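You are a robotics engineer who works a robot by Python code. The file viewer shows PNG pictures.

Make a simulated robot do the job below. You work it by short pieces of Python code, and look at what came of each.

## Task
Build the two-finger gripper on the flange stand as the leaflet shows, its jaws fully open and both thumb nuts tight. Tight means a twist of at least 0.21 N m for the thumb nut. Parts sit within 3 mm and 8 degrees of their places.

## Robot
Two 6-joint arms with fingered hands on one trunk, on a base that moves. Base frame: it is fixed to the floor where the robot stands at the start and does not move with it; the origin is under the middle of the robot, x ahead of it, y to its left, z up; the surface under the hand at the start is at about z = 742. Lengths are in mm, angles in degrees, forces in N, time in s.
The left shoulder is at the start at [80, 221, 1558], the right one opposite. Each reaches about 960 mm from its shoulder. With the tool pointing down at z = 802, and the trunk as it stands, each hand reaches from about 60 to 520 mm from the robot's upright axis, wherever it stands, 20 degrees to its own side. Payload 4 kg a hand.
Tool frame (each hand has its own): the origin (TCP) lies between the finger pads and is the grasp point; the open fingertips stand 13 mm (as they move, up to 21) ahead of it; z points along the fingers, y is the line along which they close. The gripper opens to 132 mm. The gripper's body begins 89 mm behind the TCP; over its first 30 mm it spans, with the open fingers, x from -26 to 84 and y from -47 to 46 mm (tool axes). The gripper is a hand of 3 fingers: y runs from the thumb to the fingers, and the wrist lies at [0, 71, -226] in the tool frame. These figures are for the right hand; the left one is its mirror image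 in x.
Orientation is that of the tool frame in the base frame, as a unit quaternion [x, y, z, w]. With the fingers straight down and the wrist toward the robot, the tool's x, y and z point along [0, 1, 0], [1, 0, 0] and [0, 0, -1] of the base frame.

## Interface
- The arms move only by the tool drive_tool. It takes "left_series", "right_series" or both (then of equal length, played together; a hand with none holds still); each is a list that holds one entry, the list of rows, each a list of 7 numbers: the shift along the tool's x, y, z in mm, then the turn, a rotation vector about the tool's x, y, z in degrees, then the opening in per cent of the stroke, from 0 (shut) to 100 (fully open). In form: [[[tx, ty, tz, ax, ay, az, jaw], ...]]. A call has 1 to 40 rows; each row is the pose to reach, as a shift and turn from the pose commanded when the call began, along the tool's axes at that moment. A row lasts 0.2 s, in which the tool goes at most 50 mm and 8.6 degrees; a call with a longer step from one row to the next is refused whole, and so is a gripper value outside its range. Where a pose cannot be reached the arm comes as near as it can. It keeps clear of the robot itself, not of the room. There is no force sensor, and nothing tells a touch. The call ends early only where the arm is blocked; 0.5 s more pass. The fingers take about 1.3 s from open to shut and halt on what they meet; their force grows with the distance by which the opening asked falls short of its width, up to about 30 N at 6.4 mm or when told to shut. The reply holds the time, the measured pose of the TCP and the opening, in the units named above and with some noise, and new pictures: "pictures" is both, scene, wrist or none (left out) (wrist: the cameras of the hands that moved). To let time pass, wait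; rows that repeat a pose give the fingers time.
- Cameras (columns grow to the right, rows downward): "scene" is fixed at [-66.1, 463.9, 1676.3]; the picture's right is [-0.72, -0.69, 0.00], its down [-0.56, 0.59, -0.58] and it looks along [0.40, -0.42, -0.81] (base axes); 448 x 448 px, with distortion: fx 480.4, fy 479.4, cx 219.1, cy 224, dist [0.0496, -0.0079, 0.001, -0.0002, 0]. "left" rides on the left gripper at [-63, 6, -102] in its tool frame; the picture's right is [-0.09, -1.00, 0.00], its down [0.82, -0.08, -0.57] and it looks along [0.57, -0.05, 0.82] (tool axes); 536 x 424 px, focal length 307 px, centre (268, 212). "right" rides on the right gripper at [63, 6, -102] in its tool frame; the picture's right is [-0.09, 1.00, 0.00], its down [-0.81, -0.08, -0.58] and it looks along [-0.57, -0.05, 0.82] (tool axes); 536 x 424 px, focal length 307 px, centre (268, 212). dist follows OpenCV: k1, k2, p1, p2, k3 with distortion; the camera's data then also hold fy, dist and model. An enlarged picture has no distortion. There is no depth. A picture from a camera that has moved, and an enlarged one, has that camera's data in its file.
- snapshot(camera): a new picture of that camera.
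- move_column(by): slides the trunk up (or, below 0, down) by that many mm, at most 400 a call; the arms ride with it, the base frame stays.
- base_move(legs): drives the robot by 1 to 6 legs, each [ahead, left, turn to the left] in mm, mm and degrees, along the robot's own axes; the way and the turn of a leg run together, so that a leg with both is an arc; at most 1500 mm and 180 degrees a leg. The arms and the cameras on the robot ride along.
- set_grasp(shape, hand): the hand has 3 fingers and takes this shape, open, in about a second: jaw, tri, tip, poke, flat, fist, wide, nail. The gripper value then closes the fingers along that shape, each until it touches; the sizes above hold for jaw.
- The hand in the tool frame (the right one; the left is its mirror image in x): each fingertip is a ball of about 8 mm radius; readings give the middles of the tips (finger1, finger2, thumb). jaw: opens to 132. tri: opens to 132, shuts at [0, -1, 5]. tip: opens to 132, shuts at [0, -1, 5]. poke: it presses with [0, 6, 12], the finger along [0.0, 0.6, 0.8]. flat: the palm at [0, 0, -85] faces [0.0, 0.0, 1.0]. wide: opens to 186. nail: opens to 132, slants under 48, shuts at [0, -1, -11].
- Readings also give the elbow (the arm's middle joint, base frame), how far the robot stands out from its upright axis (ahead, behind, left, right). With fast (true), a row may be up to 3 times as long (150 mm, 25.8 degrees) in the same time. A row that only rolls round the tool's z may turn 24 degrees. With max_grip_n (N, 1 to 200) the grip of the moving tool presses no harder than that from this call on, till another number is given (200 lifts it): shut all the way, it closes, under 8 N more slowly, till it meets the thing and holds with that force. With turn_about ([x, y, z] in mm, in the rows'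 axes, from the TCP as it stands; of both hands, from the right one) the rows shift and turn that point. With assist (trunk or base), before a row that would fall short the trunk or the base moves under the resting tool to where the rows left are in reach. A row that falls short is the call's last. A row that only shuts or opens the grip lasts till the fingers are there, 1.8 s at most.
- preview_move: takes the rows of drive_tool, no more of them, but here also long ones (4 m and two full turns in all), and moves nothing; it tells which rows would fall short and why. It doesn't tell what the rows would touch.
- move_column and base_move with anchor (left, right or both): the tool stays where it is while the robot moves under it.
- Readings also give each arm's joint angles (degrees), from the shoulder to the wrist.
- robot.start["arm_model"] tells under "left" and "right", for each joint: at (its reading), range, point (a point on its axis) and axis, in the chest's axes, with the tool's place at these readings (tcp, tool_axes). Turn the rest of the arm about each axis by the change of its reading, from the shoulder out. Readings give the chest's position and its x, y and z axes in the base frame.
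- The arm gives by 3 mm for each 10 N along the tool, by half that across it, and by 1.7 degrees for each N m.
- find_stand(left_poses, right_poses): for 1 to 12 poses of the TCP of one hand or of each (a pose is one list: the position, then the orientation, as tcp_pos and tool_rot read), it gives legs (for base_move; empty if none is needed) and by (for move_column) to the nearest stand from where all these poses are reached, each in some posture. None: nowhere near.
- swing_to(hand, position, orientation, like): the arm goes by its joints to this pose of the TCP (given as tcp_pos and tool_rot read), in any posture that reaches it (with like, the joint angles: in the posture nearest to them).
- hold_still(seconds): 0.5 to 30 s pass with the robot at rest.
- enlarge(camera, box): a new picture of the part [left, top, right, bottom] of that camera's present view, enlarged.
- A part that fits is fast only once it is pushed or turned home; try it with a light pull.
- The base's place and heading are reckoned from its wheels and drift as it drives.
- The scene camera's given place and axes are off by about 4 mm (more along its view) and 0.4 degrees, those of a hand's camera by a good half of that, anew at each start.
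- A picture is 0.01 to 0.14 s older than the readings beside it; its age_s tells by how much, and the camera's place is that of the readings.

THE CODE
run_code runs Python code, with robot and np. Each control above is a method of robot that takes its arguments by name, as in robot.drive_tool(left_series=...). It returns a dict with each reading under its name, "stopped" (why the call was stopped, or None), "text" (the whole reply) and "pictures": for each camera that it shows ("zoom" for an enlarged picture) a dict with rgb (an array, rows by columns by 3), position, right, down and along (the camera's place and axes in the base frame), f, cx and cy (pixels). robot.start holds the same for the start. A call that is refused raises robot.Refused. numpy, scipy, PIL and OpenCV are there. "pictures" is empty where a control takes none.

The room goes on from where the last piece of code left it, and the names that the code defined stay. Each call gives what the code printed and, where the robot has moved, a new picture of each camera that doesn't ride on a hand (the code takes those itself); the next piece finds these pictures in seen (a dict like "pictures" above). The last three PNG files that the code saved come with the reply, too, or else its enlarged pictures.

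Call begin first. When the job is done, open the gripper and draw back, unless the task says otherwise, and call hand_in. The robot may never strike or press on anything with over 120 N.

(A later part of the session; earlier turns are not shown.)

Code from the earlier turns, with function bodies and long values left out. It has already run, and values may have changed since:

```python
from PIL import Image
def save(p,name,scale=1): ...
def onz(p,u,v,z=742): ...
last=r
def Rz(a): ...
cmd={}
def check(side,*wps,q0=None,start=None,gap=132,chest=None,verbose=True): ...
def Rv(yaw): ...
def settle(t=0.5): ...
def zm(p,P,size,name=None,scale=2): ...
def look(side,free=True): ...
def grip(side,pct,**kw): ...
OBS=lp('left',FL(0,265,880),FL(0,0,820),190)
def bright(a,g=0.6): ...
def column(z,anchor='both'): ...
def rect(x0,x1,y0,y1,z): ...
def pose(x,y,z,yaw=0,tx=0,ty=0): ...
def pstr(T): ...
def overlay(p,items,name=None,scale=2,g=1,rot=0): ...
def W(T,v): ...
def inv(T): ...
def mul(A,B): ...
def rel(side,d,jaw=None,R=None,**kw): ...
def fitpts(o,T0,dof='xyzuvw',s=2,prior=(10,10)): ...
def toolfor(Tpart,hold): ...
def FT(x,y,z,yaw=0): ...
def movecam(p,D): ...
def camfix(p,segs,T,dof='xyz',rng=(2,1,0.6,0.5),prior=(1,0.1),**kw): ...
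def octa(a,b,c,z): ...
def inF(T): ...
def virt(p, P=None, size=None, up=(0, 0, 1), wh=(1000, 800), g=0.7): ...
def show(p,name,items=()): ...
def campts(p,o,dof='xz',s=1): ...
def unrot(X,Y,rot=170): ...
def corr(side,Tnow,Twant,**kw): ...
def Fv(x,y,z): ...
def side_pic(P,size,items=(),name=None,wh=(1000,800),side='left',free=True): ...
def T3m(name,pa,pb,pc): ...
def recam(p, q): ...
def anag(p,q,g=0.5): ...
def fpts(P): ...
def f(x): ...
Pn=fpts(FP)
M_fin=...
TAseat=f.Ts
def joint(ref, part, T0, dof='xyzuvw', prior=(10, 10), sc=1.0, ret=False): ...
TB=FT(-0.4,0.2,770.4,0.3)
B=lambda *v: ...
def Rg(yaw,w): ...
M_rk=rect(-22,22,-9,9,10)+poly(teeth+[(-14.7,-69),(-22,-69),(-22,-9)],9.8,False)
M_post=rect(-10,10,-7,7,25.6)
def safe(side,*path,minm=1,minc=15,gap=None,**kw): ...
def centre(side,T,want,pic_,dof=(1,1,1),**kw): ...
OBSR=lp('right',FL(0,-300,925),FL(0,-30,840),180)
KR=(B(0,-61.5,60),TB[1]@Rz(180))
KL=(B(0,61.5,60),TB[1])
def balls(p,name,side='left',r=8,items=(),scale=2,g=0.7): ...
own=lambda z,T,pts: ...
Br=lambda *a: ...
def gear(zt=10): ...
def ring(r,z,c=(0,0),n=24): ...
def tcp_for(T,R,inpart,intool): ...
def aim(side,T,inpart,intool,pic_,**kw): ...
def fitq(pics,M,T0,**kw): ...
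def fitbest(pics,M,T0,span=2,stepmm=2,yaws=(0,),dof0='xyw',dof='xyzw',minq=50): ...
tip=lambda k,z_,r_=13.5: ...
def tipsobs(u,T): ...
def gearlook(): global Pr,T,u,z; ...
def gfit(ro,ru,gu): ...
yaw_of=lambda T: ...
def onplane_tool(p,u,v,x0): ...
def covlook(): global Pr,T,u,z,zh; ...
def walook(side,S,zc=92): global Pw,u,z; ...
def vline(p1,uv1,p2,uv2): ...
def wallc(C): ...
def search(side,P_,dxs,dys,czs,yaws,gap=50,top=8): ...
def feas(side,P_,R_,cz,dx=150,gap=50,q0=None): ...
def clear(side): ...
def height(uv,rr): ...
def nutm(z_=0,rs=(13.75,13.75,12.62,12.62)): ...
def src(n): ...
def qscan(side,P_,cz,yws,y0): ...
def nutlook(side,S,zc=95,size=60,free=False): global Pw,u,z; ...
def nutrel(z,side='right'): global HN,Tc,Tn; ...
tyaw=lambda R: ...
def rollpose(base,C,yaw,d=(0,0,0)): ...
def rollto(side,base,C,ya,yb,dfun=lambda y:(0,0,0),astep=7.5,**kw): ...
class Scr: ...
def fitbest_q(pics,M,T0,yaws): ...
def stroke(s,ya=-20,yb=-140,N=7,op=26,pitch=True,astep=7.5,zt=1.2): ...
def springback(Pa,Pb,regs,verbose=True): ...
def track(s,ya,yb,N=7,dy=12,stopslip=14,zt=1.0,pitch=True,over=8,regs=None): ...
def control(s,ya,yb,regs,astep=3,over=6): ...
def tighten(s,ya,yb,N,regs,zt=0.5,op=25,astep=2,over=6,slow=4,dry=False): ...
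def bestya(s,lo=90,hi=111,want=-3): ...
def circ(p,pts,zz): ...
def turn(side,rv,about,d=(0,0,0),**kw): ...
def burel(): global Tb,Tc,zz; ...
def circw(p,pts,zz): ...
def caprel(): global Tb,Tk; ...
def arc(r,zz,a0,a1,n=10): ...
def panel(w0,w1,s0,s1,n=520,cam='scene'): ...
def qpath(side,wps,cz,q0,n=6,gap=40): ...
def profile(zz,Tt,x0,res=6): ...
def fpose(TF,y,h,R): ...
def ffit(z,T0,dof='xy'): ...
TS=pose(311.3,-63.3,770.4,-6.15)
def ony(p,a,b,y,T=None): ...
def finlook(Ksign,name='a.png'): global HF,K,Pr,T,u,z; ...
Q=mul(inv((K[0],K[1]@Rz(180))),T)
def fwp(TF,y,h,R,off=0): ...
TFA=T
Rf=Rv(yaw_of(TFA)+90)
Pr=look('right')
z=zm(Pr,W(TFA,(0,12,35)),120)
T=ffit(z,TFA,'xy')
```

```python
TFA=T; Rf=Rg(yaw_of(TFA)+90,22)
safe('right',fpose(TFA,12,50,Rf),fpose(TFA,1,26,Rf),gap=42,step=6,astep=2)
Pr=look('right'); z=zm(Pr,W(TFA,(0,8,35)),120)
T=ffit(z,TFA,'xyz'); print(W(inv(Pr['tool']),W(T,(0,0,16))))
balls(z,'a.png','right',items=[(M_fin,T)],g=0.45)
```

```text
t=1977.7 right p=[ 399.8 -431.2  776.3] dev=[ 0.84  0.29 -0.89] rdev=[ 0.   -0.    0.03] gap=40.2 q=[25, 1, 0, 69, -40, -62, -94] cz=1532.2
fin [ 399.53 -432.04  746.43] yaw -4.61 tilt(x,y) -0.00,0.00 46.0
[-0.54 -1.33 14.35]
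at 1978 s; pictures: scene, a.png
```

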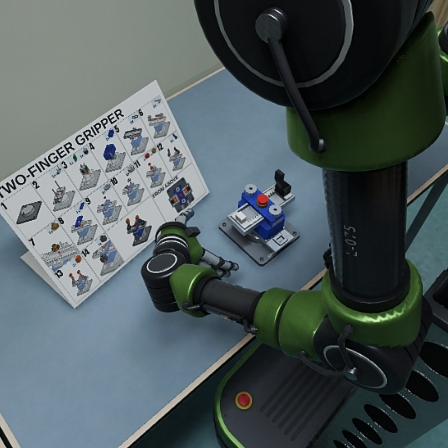

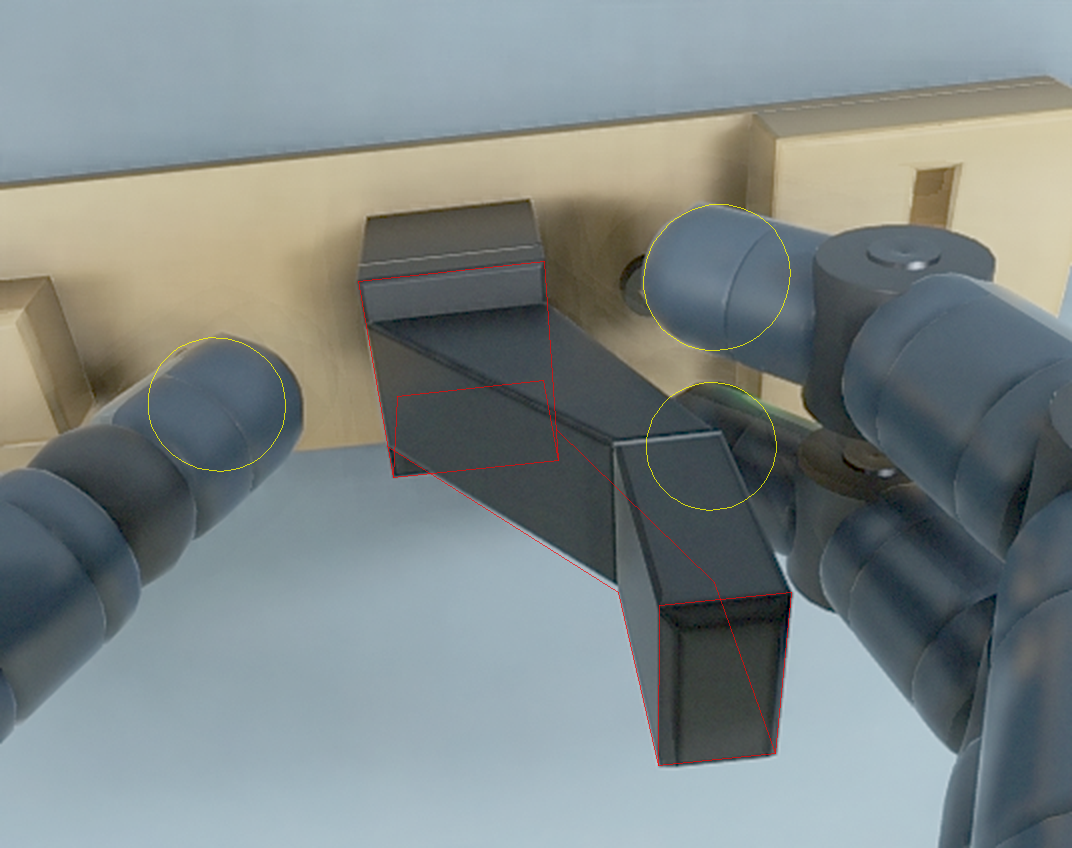

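```python
aim('right',T,(0,0,16),(-0.1,0,4.5),Pr,step=3)
Pr=look('right'); z=zm(Pr,W(TFA,(0,8,35)),120); T=ffit(z,T,'xyz'); h=W(inv(Pr['tool']),W(T,(0,0,16))); print(h)
if np.linalg.norm(h-[-0.1,0,4.5])>0.7:
    aim('right',T,(0,0,16),(-0.1,0,4.5),Pr,step=2,free=False)
    Pr=look('right',False); z=zm(Pr,W(TFA,(0,8,35)),120); T=ffit(z,T,'xyz'); h=W(inv(Pr['tool']),W(T,(0,0,16))); print(h)
assert np.linalg.norm(h-[-0.1,0,4.5])<1.6
H0=mul(inv(Pr['tool']),T)
grip('right',0,max_grip_n=12); settle(0.5)
Pr=look('right',False); z=zm(Pr,W(TFA,(0,8,35)),120); T=ffit(z,mul(Pr['tool'],H0),'xyzuvw'); print(W(mul(inv(Pr['tool']),T),(0,0,16)),last['right_fingertips'],last['right_finger_gap'])
balls(z,'a.png','right',items=[(M_fin,T)],g=0.45)
```

```text
t=1979.4 right p=[ 399.1 -432.2  765.6] dev=[-0.31  0.06 -1.32] rdev=[ 0.01 -0.11  0.03] gap=40.2 q=[26, 2, 0, 66, -41, -60, -92] cz=1532.2
fin [ 399.98 -432.14  746.72] yaw -4.61 tilt(x,y) -0.00,0.00 45.0
[-0.71  0.1   3.69]
t=1980.4 right p=[ 398.9 -430.4  767.3] dev=[-0.97  1.96  0.09] rdev=[0.01 0.01 0.02] gap=40.2 q=[26, 2, 0, 66, -40, -60, -93] cz=1532.2
fin [ 400.56 -431.5   746.02] yaw -4.61 tilt(x,y) -0.00,0.00 45.0
[-0.66 -0.45  4.78]
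 grip 0 gap 17.5 [[12.0, 16.2, 4.1], [-11.6, 16.2, 4.2], [-0.2, -18.2, 4.4]] 
fin [ 400.32 -431.38  746.42] yaw -4.77 tilt(x,y) -0.53,0.68 46.0
[-0.48 -0.15  4.2 ] [[11.6, 16.8, 5.2], [-11.6, 16.2, 4.2], [-0.2, -18.2, 4.4]] 17.7
at 1984 s; pictures: scene, a.png
```

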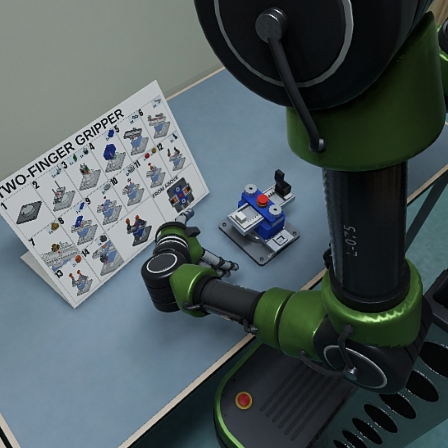

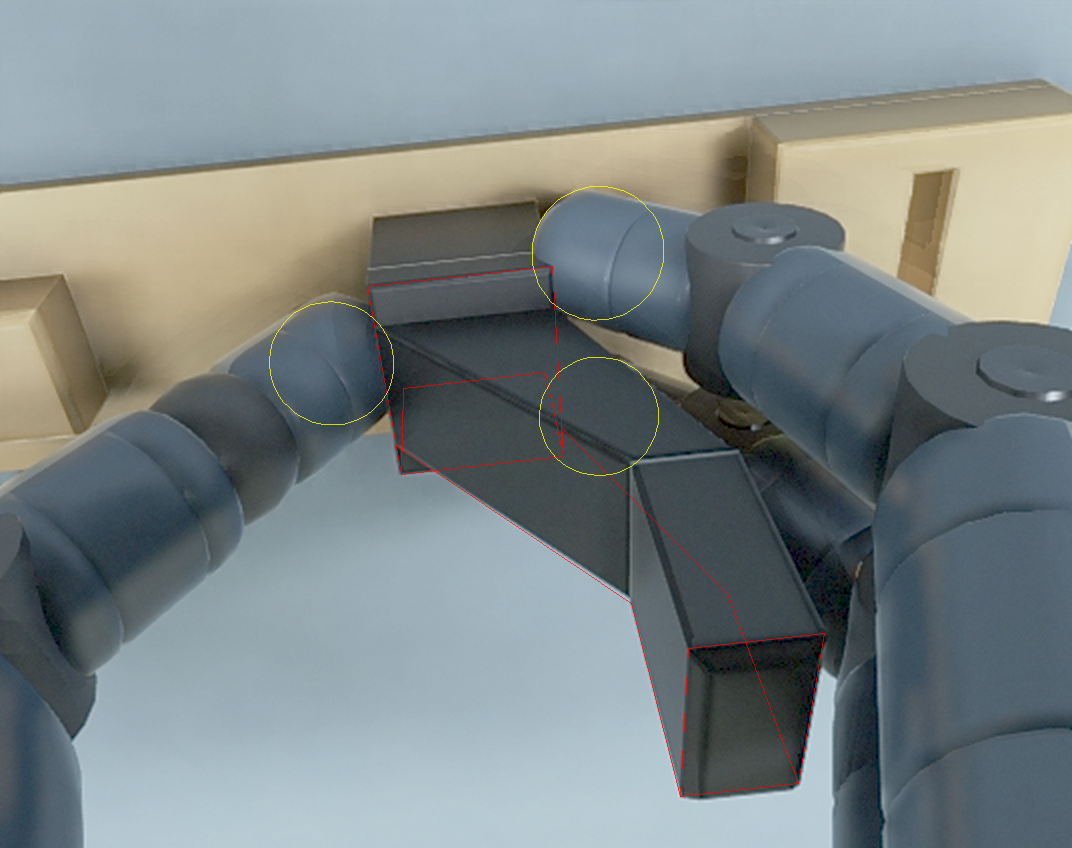

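```python
H0=mul(inv(Pr['tool']),T)
rel('right',(0,0,18),step=2,free=False)
Pr=look('right'); z=zm(Pr,W(Pr['tool'],(0,8,-14)),120); T=ffit(z,mul(Pr['tool'],H0),'xyzuvw'); T=ffit(z,T,'xyzuvw'); HF=mul(inv(Pr['tool']),T); print(W(HF,(0,0,16)),last['right_fingertips'],last['right_finger_gap'])
balls(z,'a.png','right',items=[(M_fin,T)],g=0.45)
```

```text
t=1985.8 right p=[ 399.3 -429.9  785.8] dev=[-0.57  2.46  0.59] rdev=[ 0.01  0.01 -0.09] gap=17.7 q=[25, 0, 0, 72, -39, -63, -95] cz=1532.2
fin [ 399.25 -431.97  765.28] yaw -4.89 tilt(x,y) -0.61,0.80 48.0
fin [ 399.25 -431.91  765.47] yaw -4.85 tilt(x,y) -0.52,0.66 47.0
[ 0.11 -0.15  3.78] [[11.6, 16.8, 5.2], [-11.6, 16.2, 4.2], [-0.2, -18.2, 4.4]] 17.7
at 1986 s; pictures: scene, a.png
```

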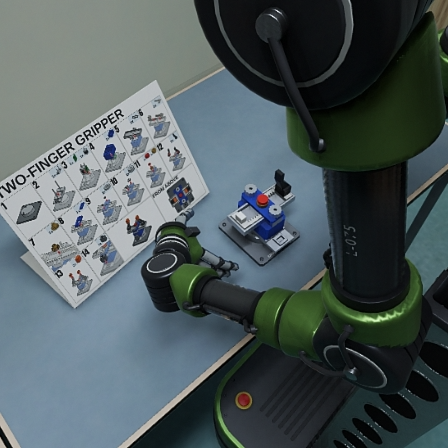

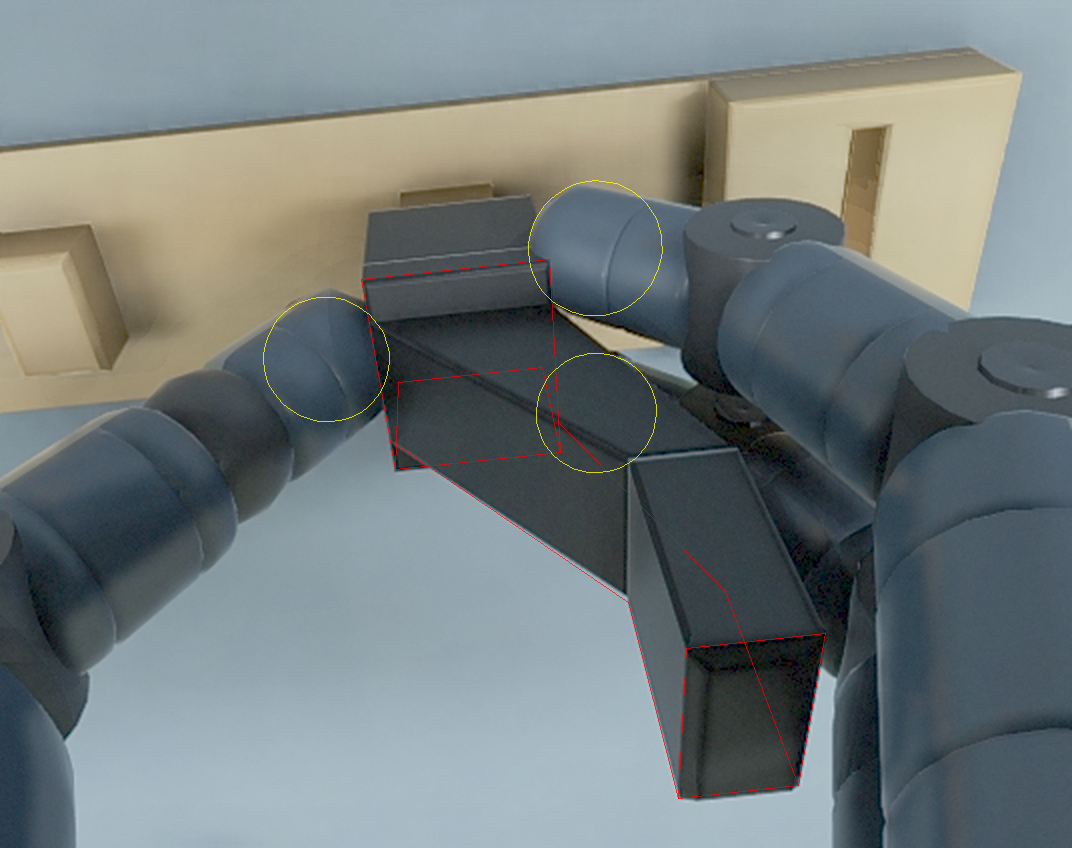

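```python
Rf=cmd['right'][1]
safe('right',((400,-430,835),Rf),((450,-285,848),Rv(85)),step=15,gap=20)
column(1590)
safe('right',((450,-285,845),Rv(40)),((450,-285,845),Rv(-5)),gap=20,astep=6)
safe('right',((450,-285,845),Rv(-60)),((430,-280,870),Rg(-96.5,22)),gap=20,astep=6)
Pr=look('right'); z=zm(Pr,W(Pr['tool'],(0,8,-14)),120); T=ffit(z,mul(Pr['tool'],HF),'xyzuvw'); T=ffit(z,T,'xyzuvw'); HF=mul(inv(Pr['tool']),T); print(W(HF,(0,0,16)),last['right_fingertips'],last['right_finger_gap'])
balls(z,'a.png','right',items=[(M_fin,T)],g=0.45)
print(OBS, np.round(W(OBS,(0,75,5))),np.round(W(OBS,(0,-75,5))),np.round(W(OBS,(-63,6,-102))))
print(KL,KR)
```

```text
t=1989.7 right p=[ 451.2 -283.2  847.8] dev=[ 1.2  1.8 -0.2] rdev=[0.   0.11 0.07] gap=17.7 q=[-1, 0, 0, 82, -40, -88, -81] cz=1530.4
column [4.4, 0.3, 1586.6] None []
t=1991.9 left p=[326.6  85.7 847.3] dev=[-0.23 -0.77 -0.39] rdev=[ 0.04 -0.03  0.08] gap=130.9 q=[11, -20, 0, 75, 87, -49, 109] cz=1586.6
t=1991.9 right p=[ 451.4 -282.8  846.9] dev=[ 1.4  2.2 -1.1] rdev=[ 0.01  0.23 -0.04] gap=17.7 q=[-1, 3, 0, 69, -40, -80, -74] cz=1586.6
t=1995.4 right p=[ 449.  -285.9  845. ] dev=[-1.  -0.9  0. ] rdev=[ 0.01  0.16 -0.03] gap=18.5 q=[9, 16, 0, 51, -3, -107, -4] cz=1586.6
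t=1999.3 right p=[ 429.4 -280.5  868.9] dev=[-0.6 -0.5 -1.1] rdev=[ 0.1  -0.17 -0.03] gap=18.5 q=[20, -1, 0, 78, 36, -87, 72] cz=1586.6
fin [ 432.34 -280.31  850.16] yaw 172.54 tilt(x,y) 0.33,-0.40 45.0
fin [ 430.8  -280.95  849.79] yaw 172.68 tilt(x,y) 0.73,-0.83 38.0
[ 0.23 -0.71  3.32] [[11.6, 16.8, 5.2], [-11.6, 16.2, 4.2], [-0.2, -18.2, 4.4]] 18.5
(array([325.71,  84.13, 847.62]), array([[-0.29, -0.95,  0.04],
       [-0.71,  0.19, -0.68],
       [ 0.64, -0.23, -0.73]])) [254.  95. 827.] [398.  67. 861.] [334. 199. 880.]
(array([315.92,  -3.07, 830.4 ]), array([[ 1.  ,  0.08,  0.  ],
       [-0.08,  1.  , -0.  ],
       [-0.  ,  0.  ,  1.  ]])) (array([ 305.92, -125.66,  830.4 ]), array([[-1.  , -0.08,  0.  ],
       [ 0.08, -1.  ,  0.  ],
       [ 0.  ,  0.  ,  1.  ]]))
at 2000 s; pictures: scene, a.png
```

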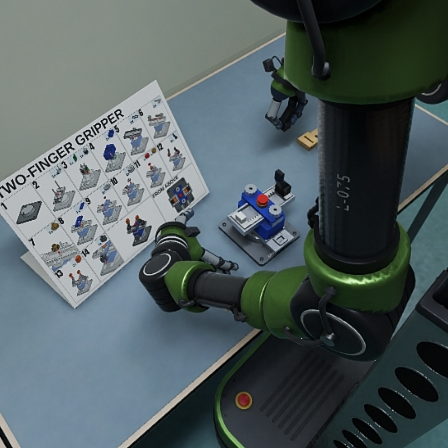

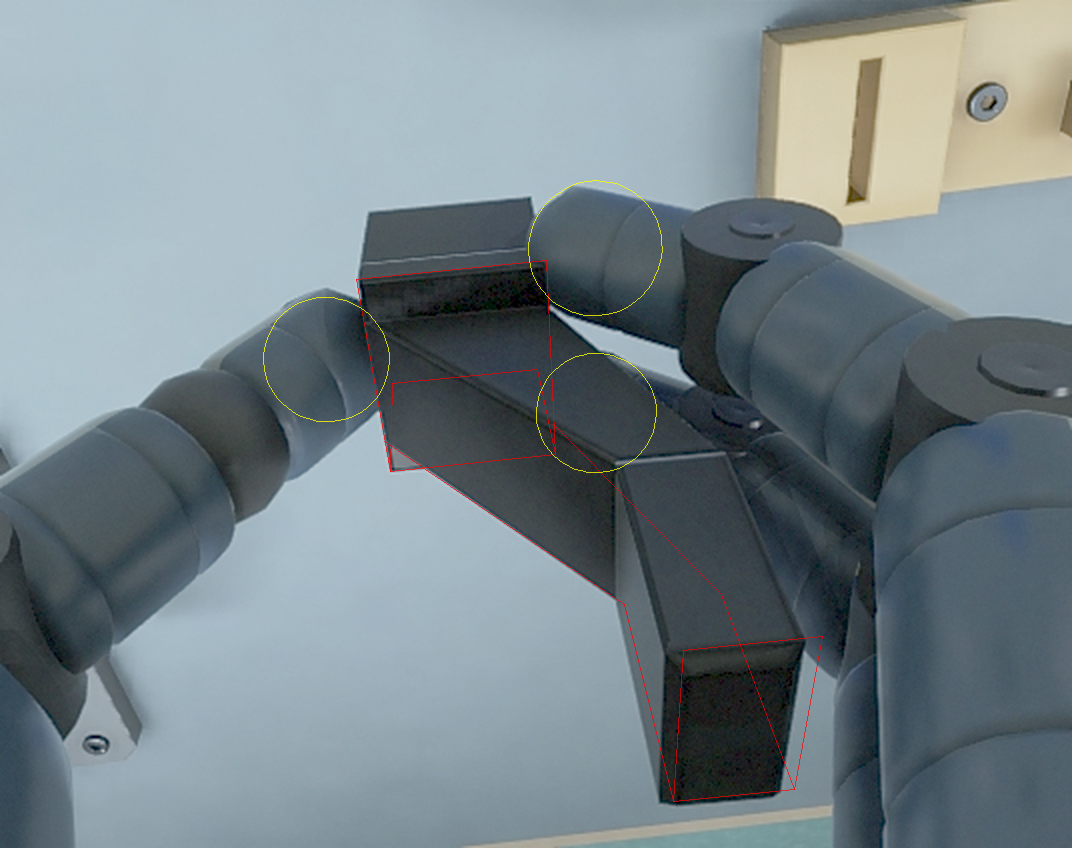

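```python
Pn['nrb']=(-13.84,-10.86,0)
pp=dict(nlb=(531,198),nrb=(369,213),nrt=(360,279),frt=(392,470),bnr=(616,461),bnl=(723,452),tnr=(667,651),tnl=(805,638),tfr=(660,802),tfl=(780,793))
T=fitpts([(z,Pn[k],uv) for k,uv in pp.items()],T)
T,q_=fitq([z],M_fin,T,dof='xyzuvw',rng=(0.7,0.5,0.5)); print(pstr(T),q_); HF=mul(inv(Pr['tool']),T); print(W(HF,(0,0,16)))
overlay(z,[(M_fin,T)],'a.png',g=0.45)
OBS2=(OBS[0]+[0,45,10],OBS[1])
safe('left',OBS2)
PL_=mul(TS,pose(0,61.5,72,0)); KA=mul(TS,mul(inv(TB),KL)); KA=(KA[0],Rz(-6.8))
Tt=toolfor((PL_[0]+[0,0,15+16],Rz(-6.8+180)),HF); print(pstr(Tt))
print(check('right',((385,-170,950),Tt[1]),((365,-30,950),Tt[1]),(Tt[0]+[8,8,30],Tt[1]),Tt,gap=20))
```

```text
pts [ 429.85 -281.25  849.08] yaw 172.62 tilt(x,y) -0.40,-0.11 res [0.19 0.26 0.29 0.32 0.19 0.32 0.19 0.08 0.11 0.15]
[ 430.53 -281.39  849.49] yaw 173.06 tilt(x,y) -0.59,-0.48 51.0
[ 0.07 -0.63  3.62]
t=2000.6 left p=[328.  129.8 858.3] dev=[2.29 0.67 0.68] rdev=[-0.1   0.11  0.22] gap=130.9 q=[24, -19, 0, 77, 79, -60, 110] cz=1586.6
[317.78  -2.63 893.04] yaw -6.36 tilt(x,y) 2.19,-0.59
  wp [ 385. -170.  950.] q [2, -12, 0, 103, 38, -88, 94] margin 26 leaf 176 err 0.0
  wp [365. -30. 950.] q [-25, -11, 0, 102, 34, -72, 116] margin 31 leaf 158 err 0.0
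  wp [325.78   5.37 923.04] q [-34, -13, 0, 99, 32, -63, 122] margin 48 leaf 183 err 0.0
  wp [317.78  -2.63 893.04] q [-34, -14, 0, 95, 33, -59, 118] margin 52 leaf 177 err 0.0
[(np.float64(26.253494524173533), np.float64(175.78864384751307), 3.5812307418011907e-13), (np.float64(30.945387094715684), np.float64(158.30505955672373), 3.414676059631331e-13), (np.float64(47.85564147714459), np.float64(183.4044229681922), 7.470363222962028e-13), (np.float64(52.16334062437407), np.float64(176.82880643899435), 2.9217640533877833e-13)]
at 2001 s; pictures: scene, a.png
```

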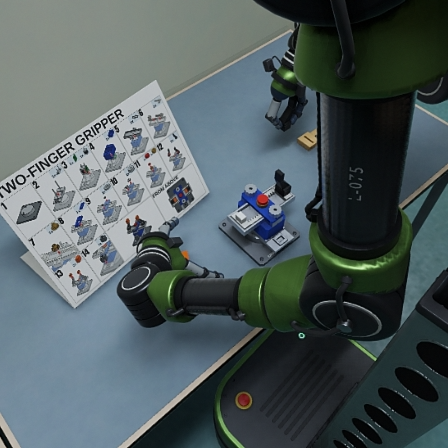

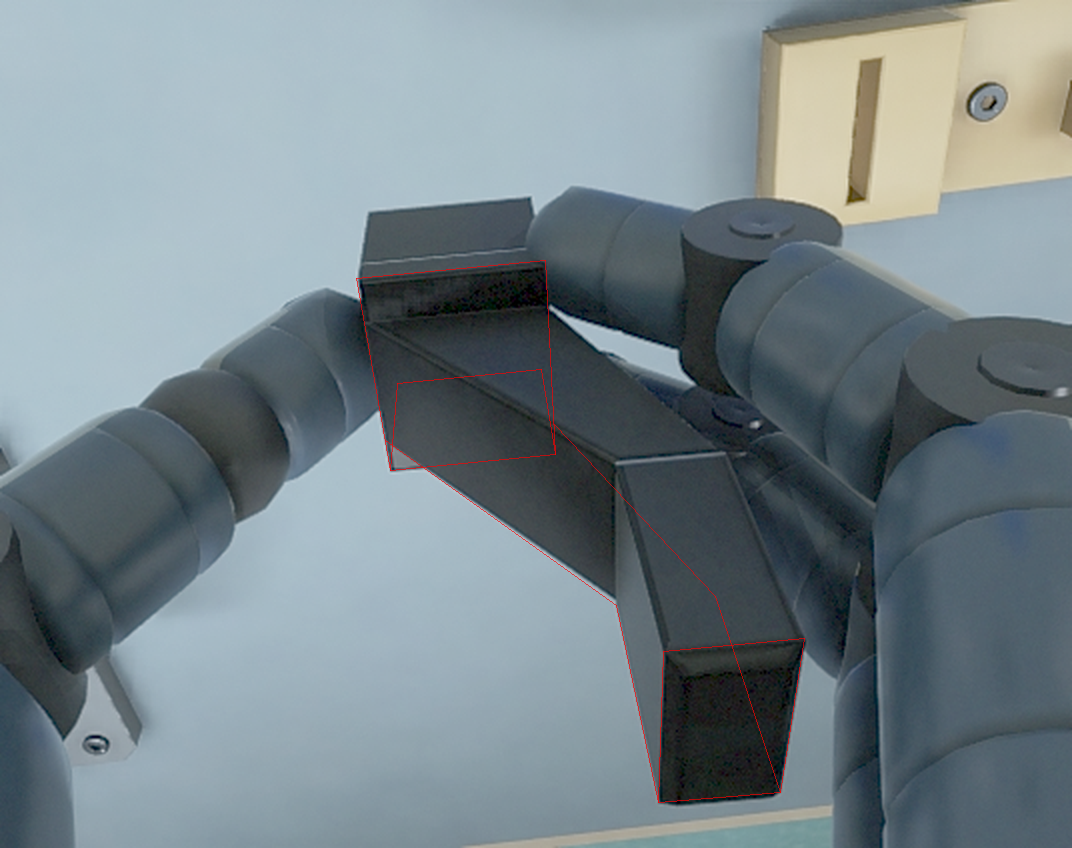

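```python
safe('right',((400,-230,935),Tt[1]),((385,-170,950),Tt[1]),((365,-30,950),Tt[1]),(Tt[0]+[8,8,30],Tt[1]),step=22,gap=20)
safe('right',Tt,step=8,gap=20)
Pr=look('right'); z=zm(Pr,W(Pr['tool'],(0,4,10)),135)
T=ffit(z,mul(Pr['tool'],HF),'xyzuvw'); T=ffit(z,T,'xyzuvw'); HF=mul(inv(Pr['tool']),T); print(W(HF,(0,0,16)))
K=fitbest([z],M_rk,KA,span=2,stepmm=1,dof0='xyw',dof='xyzw',minq=10)
overlay(z,[(M_fin,T),(M_rk+M_post,K)],'a.png',g=0.55)
u=side_pic(W(PL_,(0,0,25)),90,[],'b.png',side='left')
```

```text
t=2004.6 right p=[323.6   7.8 923.8] dev=[-2.18  2.43  0.76] rdev=[ 0.04 -0.01 -0.07] gap=18.1 q=[-35, -14, 0, 100, 31, -63, 123] cz=1588.0
t=2006.0 right p=[316.9  -1.7 894.4] dev=[-0.88  0.93  1.36] rdev=[ 0.05  0.1  -0.07] gap=18.1 q=[-34, -14, 0, 95, 33, -59, 119] cz=1588.0
fin [317.26  -1.56 873.19] yaw 172.94 tilt(x,y) 0.44,-1.33 45.0
fin [317.27  -1.57 873.22] yaw 172.97 tilt(x,y) 0.43,-1.31 45.0
[-0.07 -0.77  4.51]
best [318.28  -1.94 830.05] yaw -8.28 tilt(x,y) -0.00,0.00 37.0
at 2007 s; pictures: scene, a.png, b.png
```

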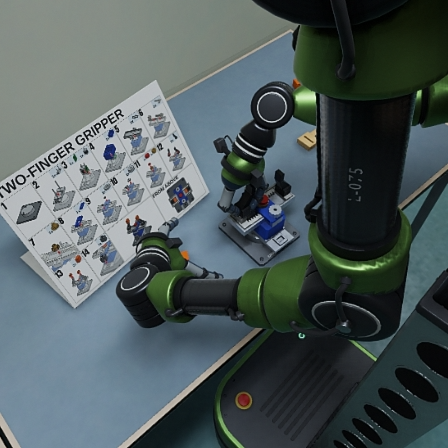

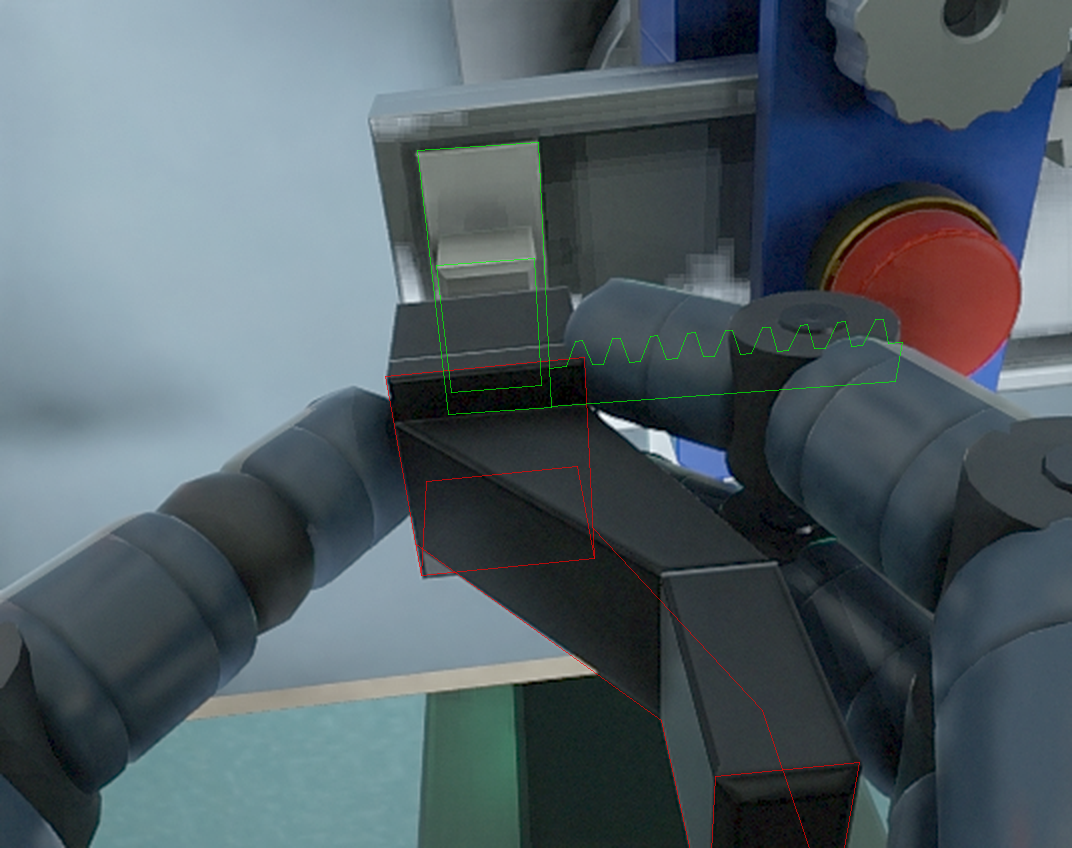

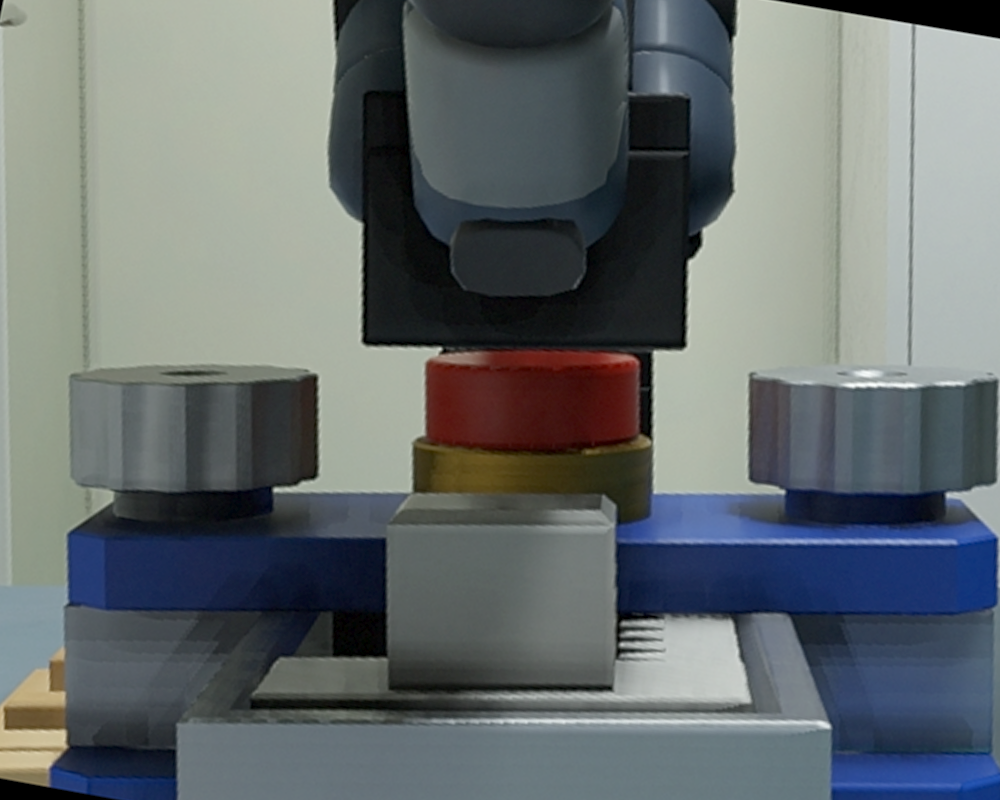

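```python
print('post',ony(u,502,600,68.5),ony(u,502,523,68.5),'foot',ony(u,525,346,72.4),ony(u,527,153,72.4))
def finlookA(name='a.png'):
    global Pr,z,T,K,HF,u,Q
    Pr=look('right',False); z=zm(Pr,W(Pr['tool'],(0,4,2)),135)
    T=ffit(z,mul(Pr['tool'],HF),'xyzuvw'); T=ffit(z,T,'xyzuvw'); HF=mul(inv(Pr['tool']),T)
    K=fitbest([z],M_rk,(K[0],Rz(-7.3)),span=2,stepmm=1,dof0='xy',dof='xyz',minq=10)
    Q=mul(inv((K[0],K[1]@Rz(180))),T); print('foot in post frame (turned 180)',pstr((Q[0]-[0,0,25.6],Q[1])),'hold',W(HF,(0,0,16)))
    overlay(z,[(M_fin,T),(M_rk+M_post,K)],name,g=0.55)
want=(K[0]+[0.5,0,25.6+4.5],Rz(-7.3+180))
corr('right',T,want,step=3,astep=1.5,free=False)
finlookA()
u=side_pic(W(PL_,(0,0,25)),90,[],'b.png',side='left')
```

```text
post [-0.43 68.5  79.94] [-0.43 68.5  86.77] foot [ -2.55  72.4  102.61] [ -2.7   72.4  119.12]
t=2008.4 right p=[318.5  -2.9 882. ] dev=[-0.42 -0.4   1.31] rdev=[0.08 0.06 0.31] gap=18.1 q=[-34, -13, 0, 92, 34, -59, 118] cz=1588.0
fin [319.79  -2.07 859.28] yaw 172.99 tilt(x,y) -0.02,-0.09 48.0
fin [319.82  -2.15 859.46] yaw 173.09 tilt(x,y) -0.10,0.05 49.0
best [319.06  -2.2  829.06] yaw -7.30 tilt(x,y) -0.00,0.00 22.0
foot in post frame (turned 180) [-0.74 -0.15  4.8 ] yaw 0.39 tilt(x,y) 0.10,-0.03 hold [ 0.08 -0.71  4.2 ]
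at 2009 s; pictures: scene, a.png, b.png
```

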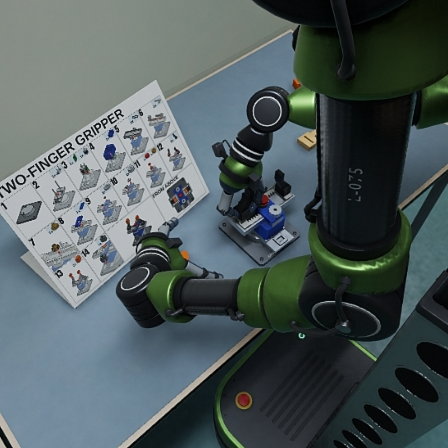

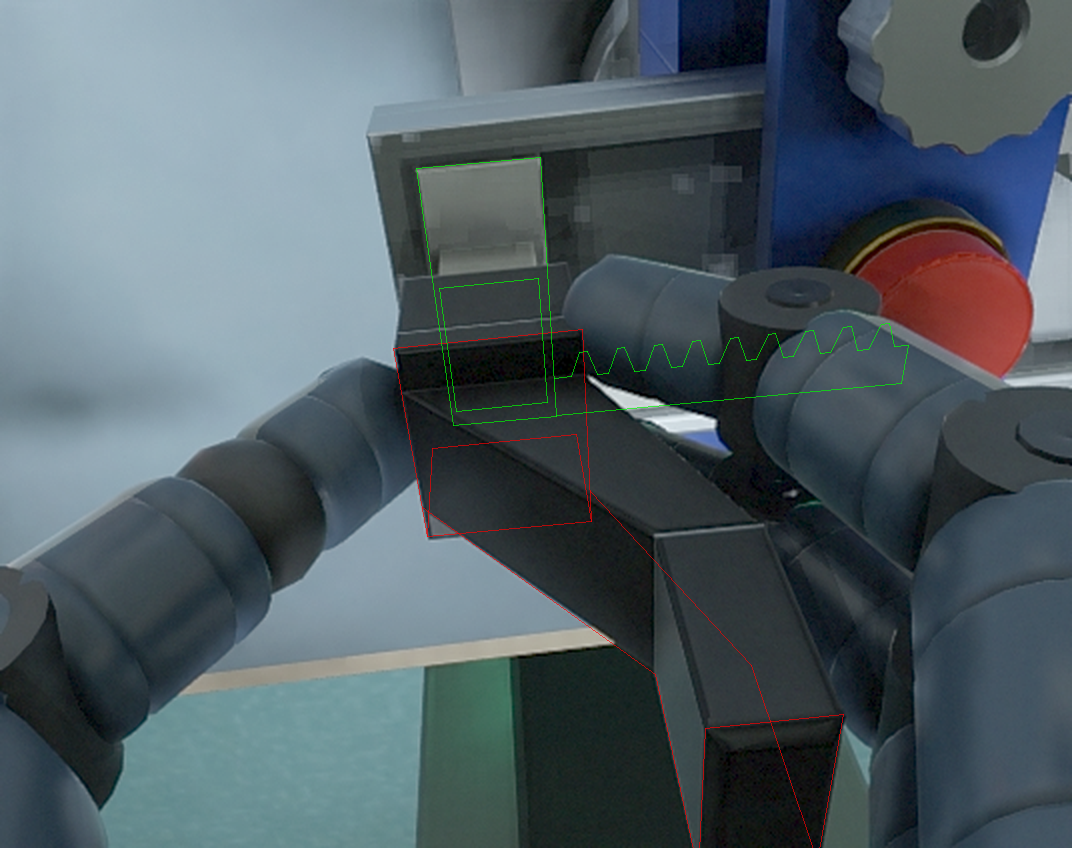

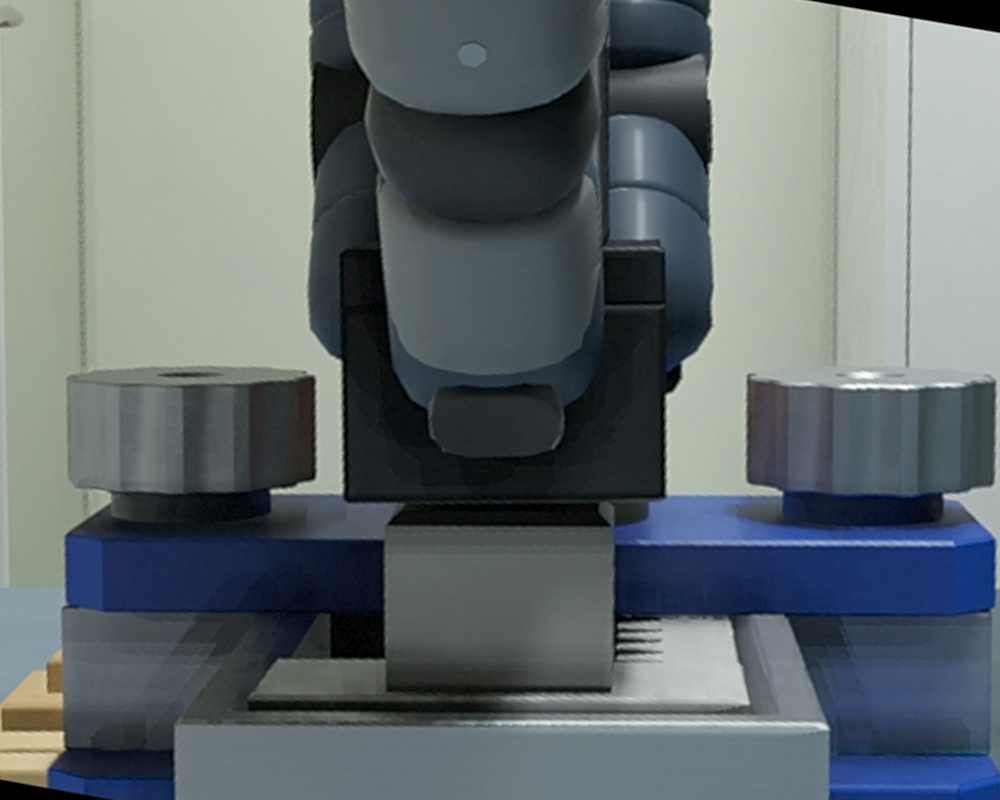

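```python
rel('right',TB[1]@np.array([0.5,-0.1,0]),free=False,quiet=True)
rel('right',(0,0,-6),step=0.8,free=False)
finlookA()
u=side_pic(W(PL_,(0,0,25)),90,[],'b.png',side='left')
```

```text
t=2011.9 right p=[318.2  -3.1 875.3] dev=[-1.21 -0.45  0.61] rdev=[0.08 0.06 0.31] gap=17.9 q=[-34, -12, 0, 90, 34, -58, 117] cz=1588.0
fin [320.29  -3.73 855.42] yaw 172.81 tilt(x,y) 0.13,0.76 47.0
fin [320.29  -3.71 855.39] yaw 172.77 tilt(x,y) 0.15,0.74 47.0
best [318.89  -3.17 829.49] yaw -7.30 tilt(x,y) -0.00,0.00 21.0
foot in post frame (turned 180) [-1.46  0.37  0.3 ] yaw 0.07 tilt(x,y) -0.05,-0.76 hold [ 0.15 -0.4   3.75]
at 2013 s; pictures: scene, a.png, b.png
```

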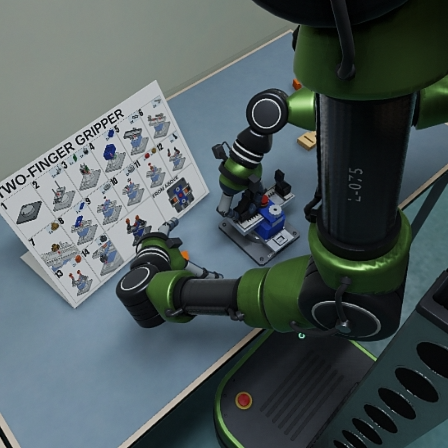

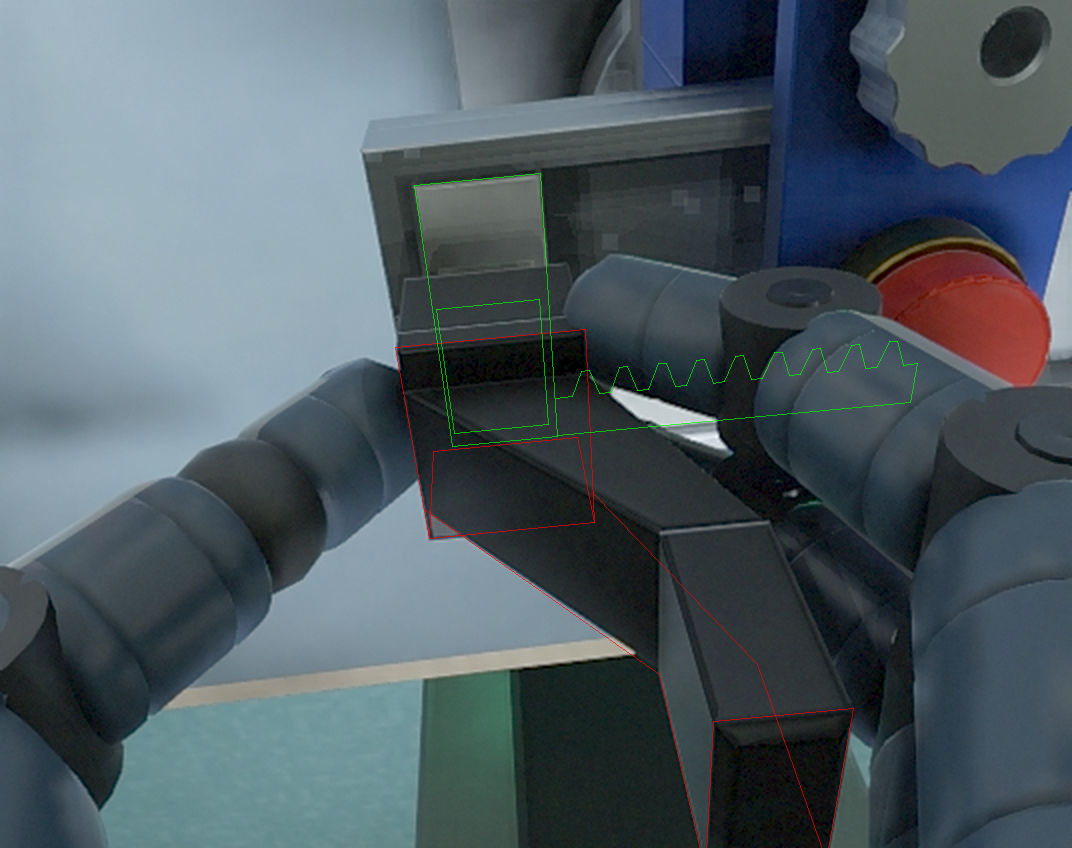

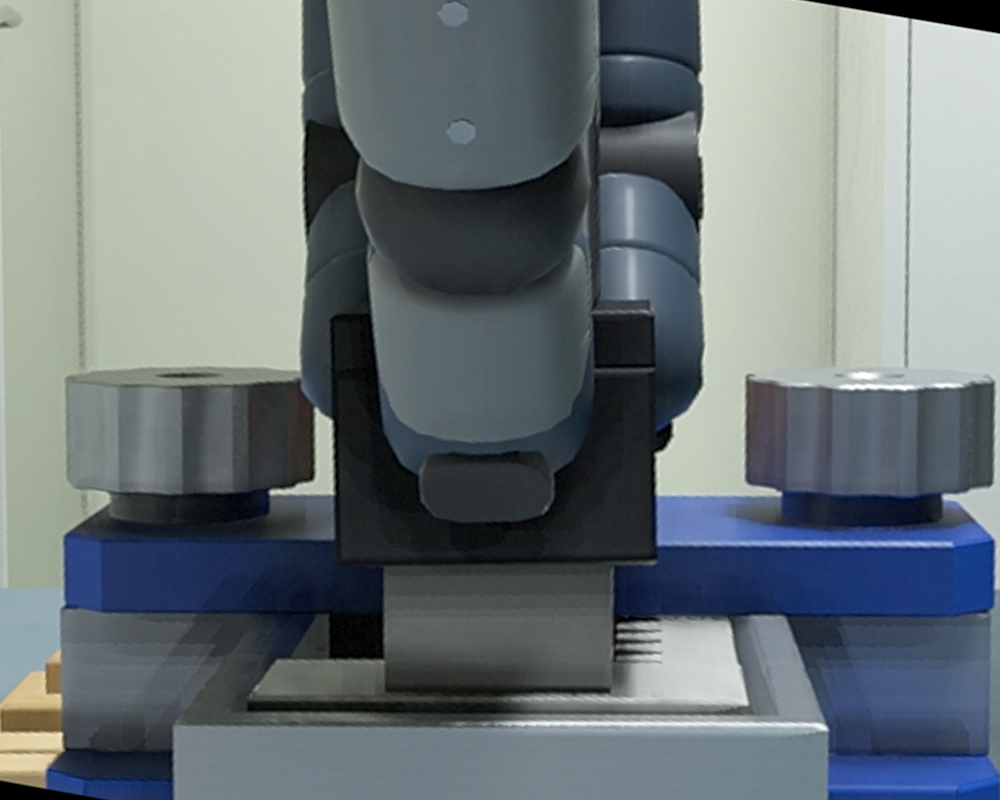

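```python
rel('right',TB[1]@np.array([-0.1,0.1,-10]),step=1.0,free=False)
finlookA()
u=side_pic(W(PL_,(0,0,25)),90,[],'b.png',side='left')
```

```text
t=2015.4 right p=[318.5  -2.1 864.2] dev=[-0.82  0.44 -0.49] rdev=[0.08 0.06 0.31] gap=17.2 q=[-34, -12, 0, 88, 35, -56, 116] cz=1588.0
fin [319.64  -3.23 844.33] yaw 174.02 tilt(x,y) 1.27,-0.66 33.0
fin [319.72  -2.66 843.82] yaw 173.84 tilt(x,y) 1.74,-1.26 36.0
best [319.32  -2.83 831.31] yaw -7.30 tilt(x,y) -0.00,0.00 22.0
foot in post frame (turned 180) [ -0.38  -0.22 -13.09] yaw 1.14 tilt(x,y) -1.89,1.03 hold [-1.07 -1.1   5.24]
at 2016 s; pictures: scene, a.png, b.png
```

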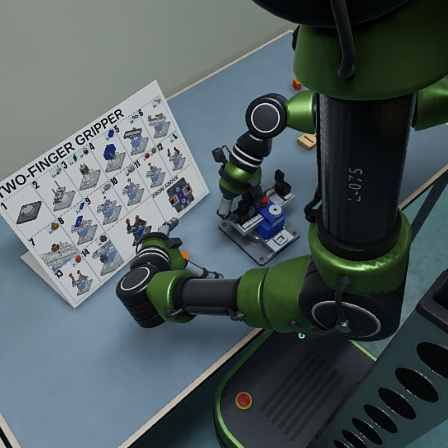

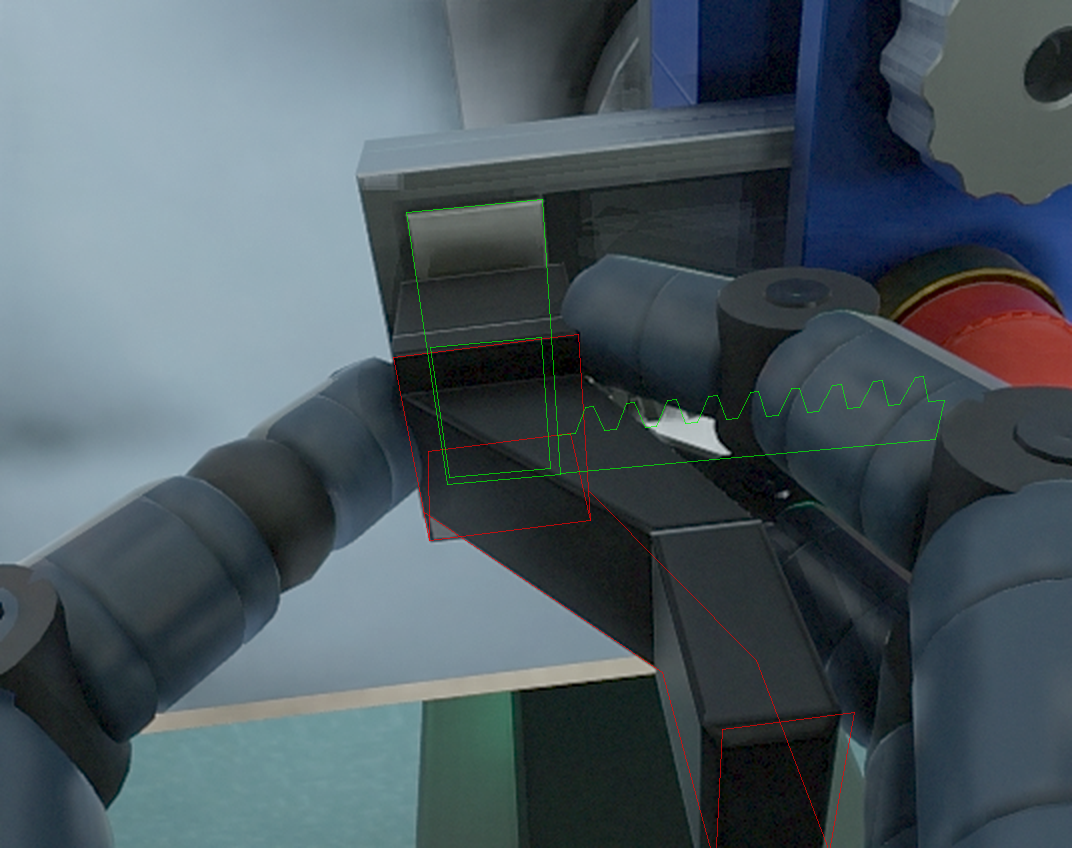

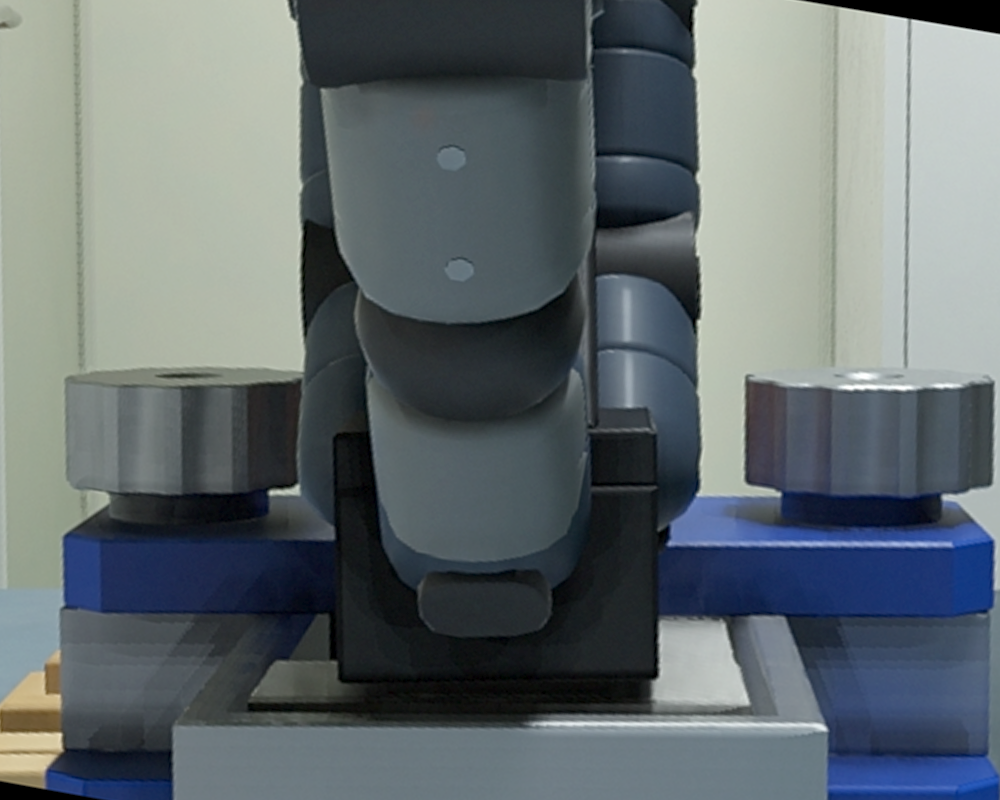

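```python
rel('right',TB[1]@np.array([-0.1,0.1,-2.5]),step=0.7,free=False)
u=side_pic(W(PL_,(0,0,25)),90,[],'b.png',side='left')
u2=side_pic(W(PL_,(0,10,3)),45,[],None,side='left'); u2['rgb']=bright(u2['rgb'],0.6); show(u2,'a.png',[])
```

```text
t=2017.4 right p=[319.1  -2.5 863.4] dev=[-0.13 -0.07  1.21] rdev=[0.08 0.06 0.31] gap=16.7 q=[-34, -12, 0, 88, 35, -56, 116] cz=1588.0
at 2018 s; pictures: scene, b.png, a.png
```

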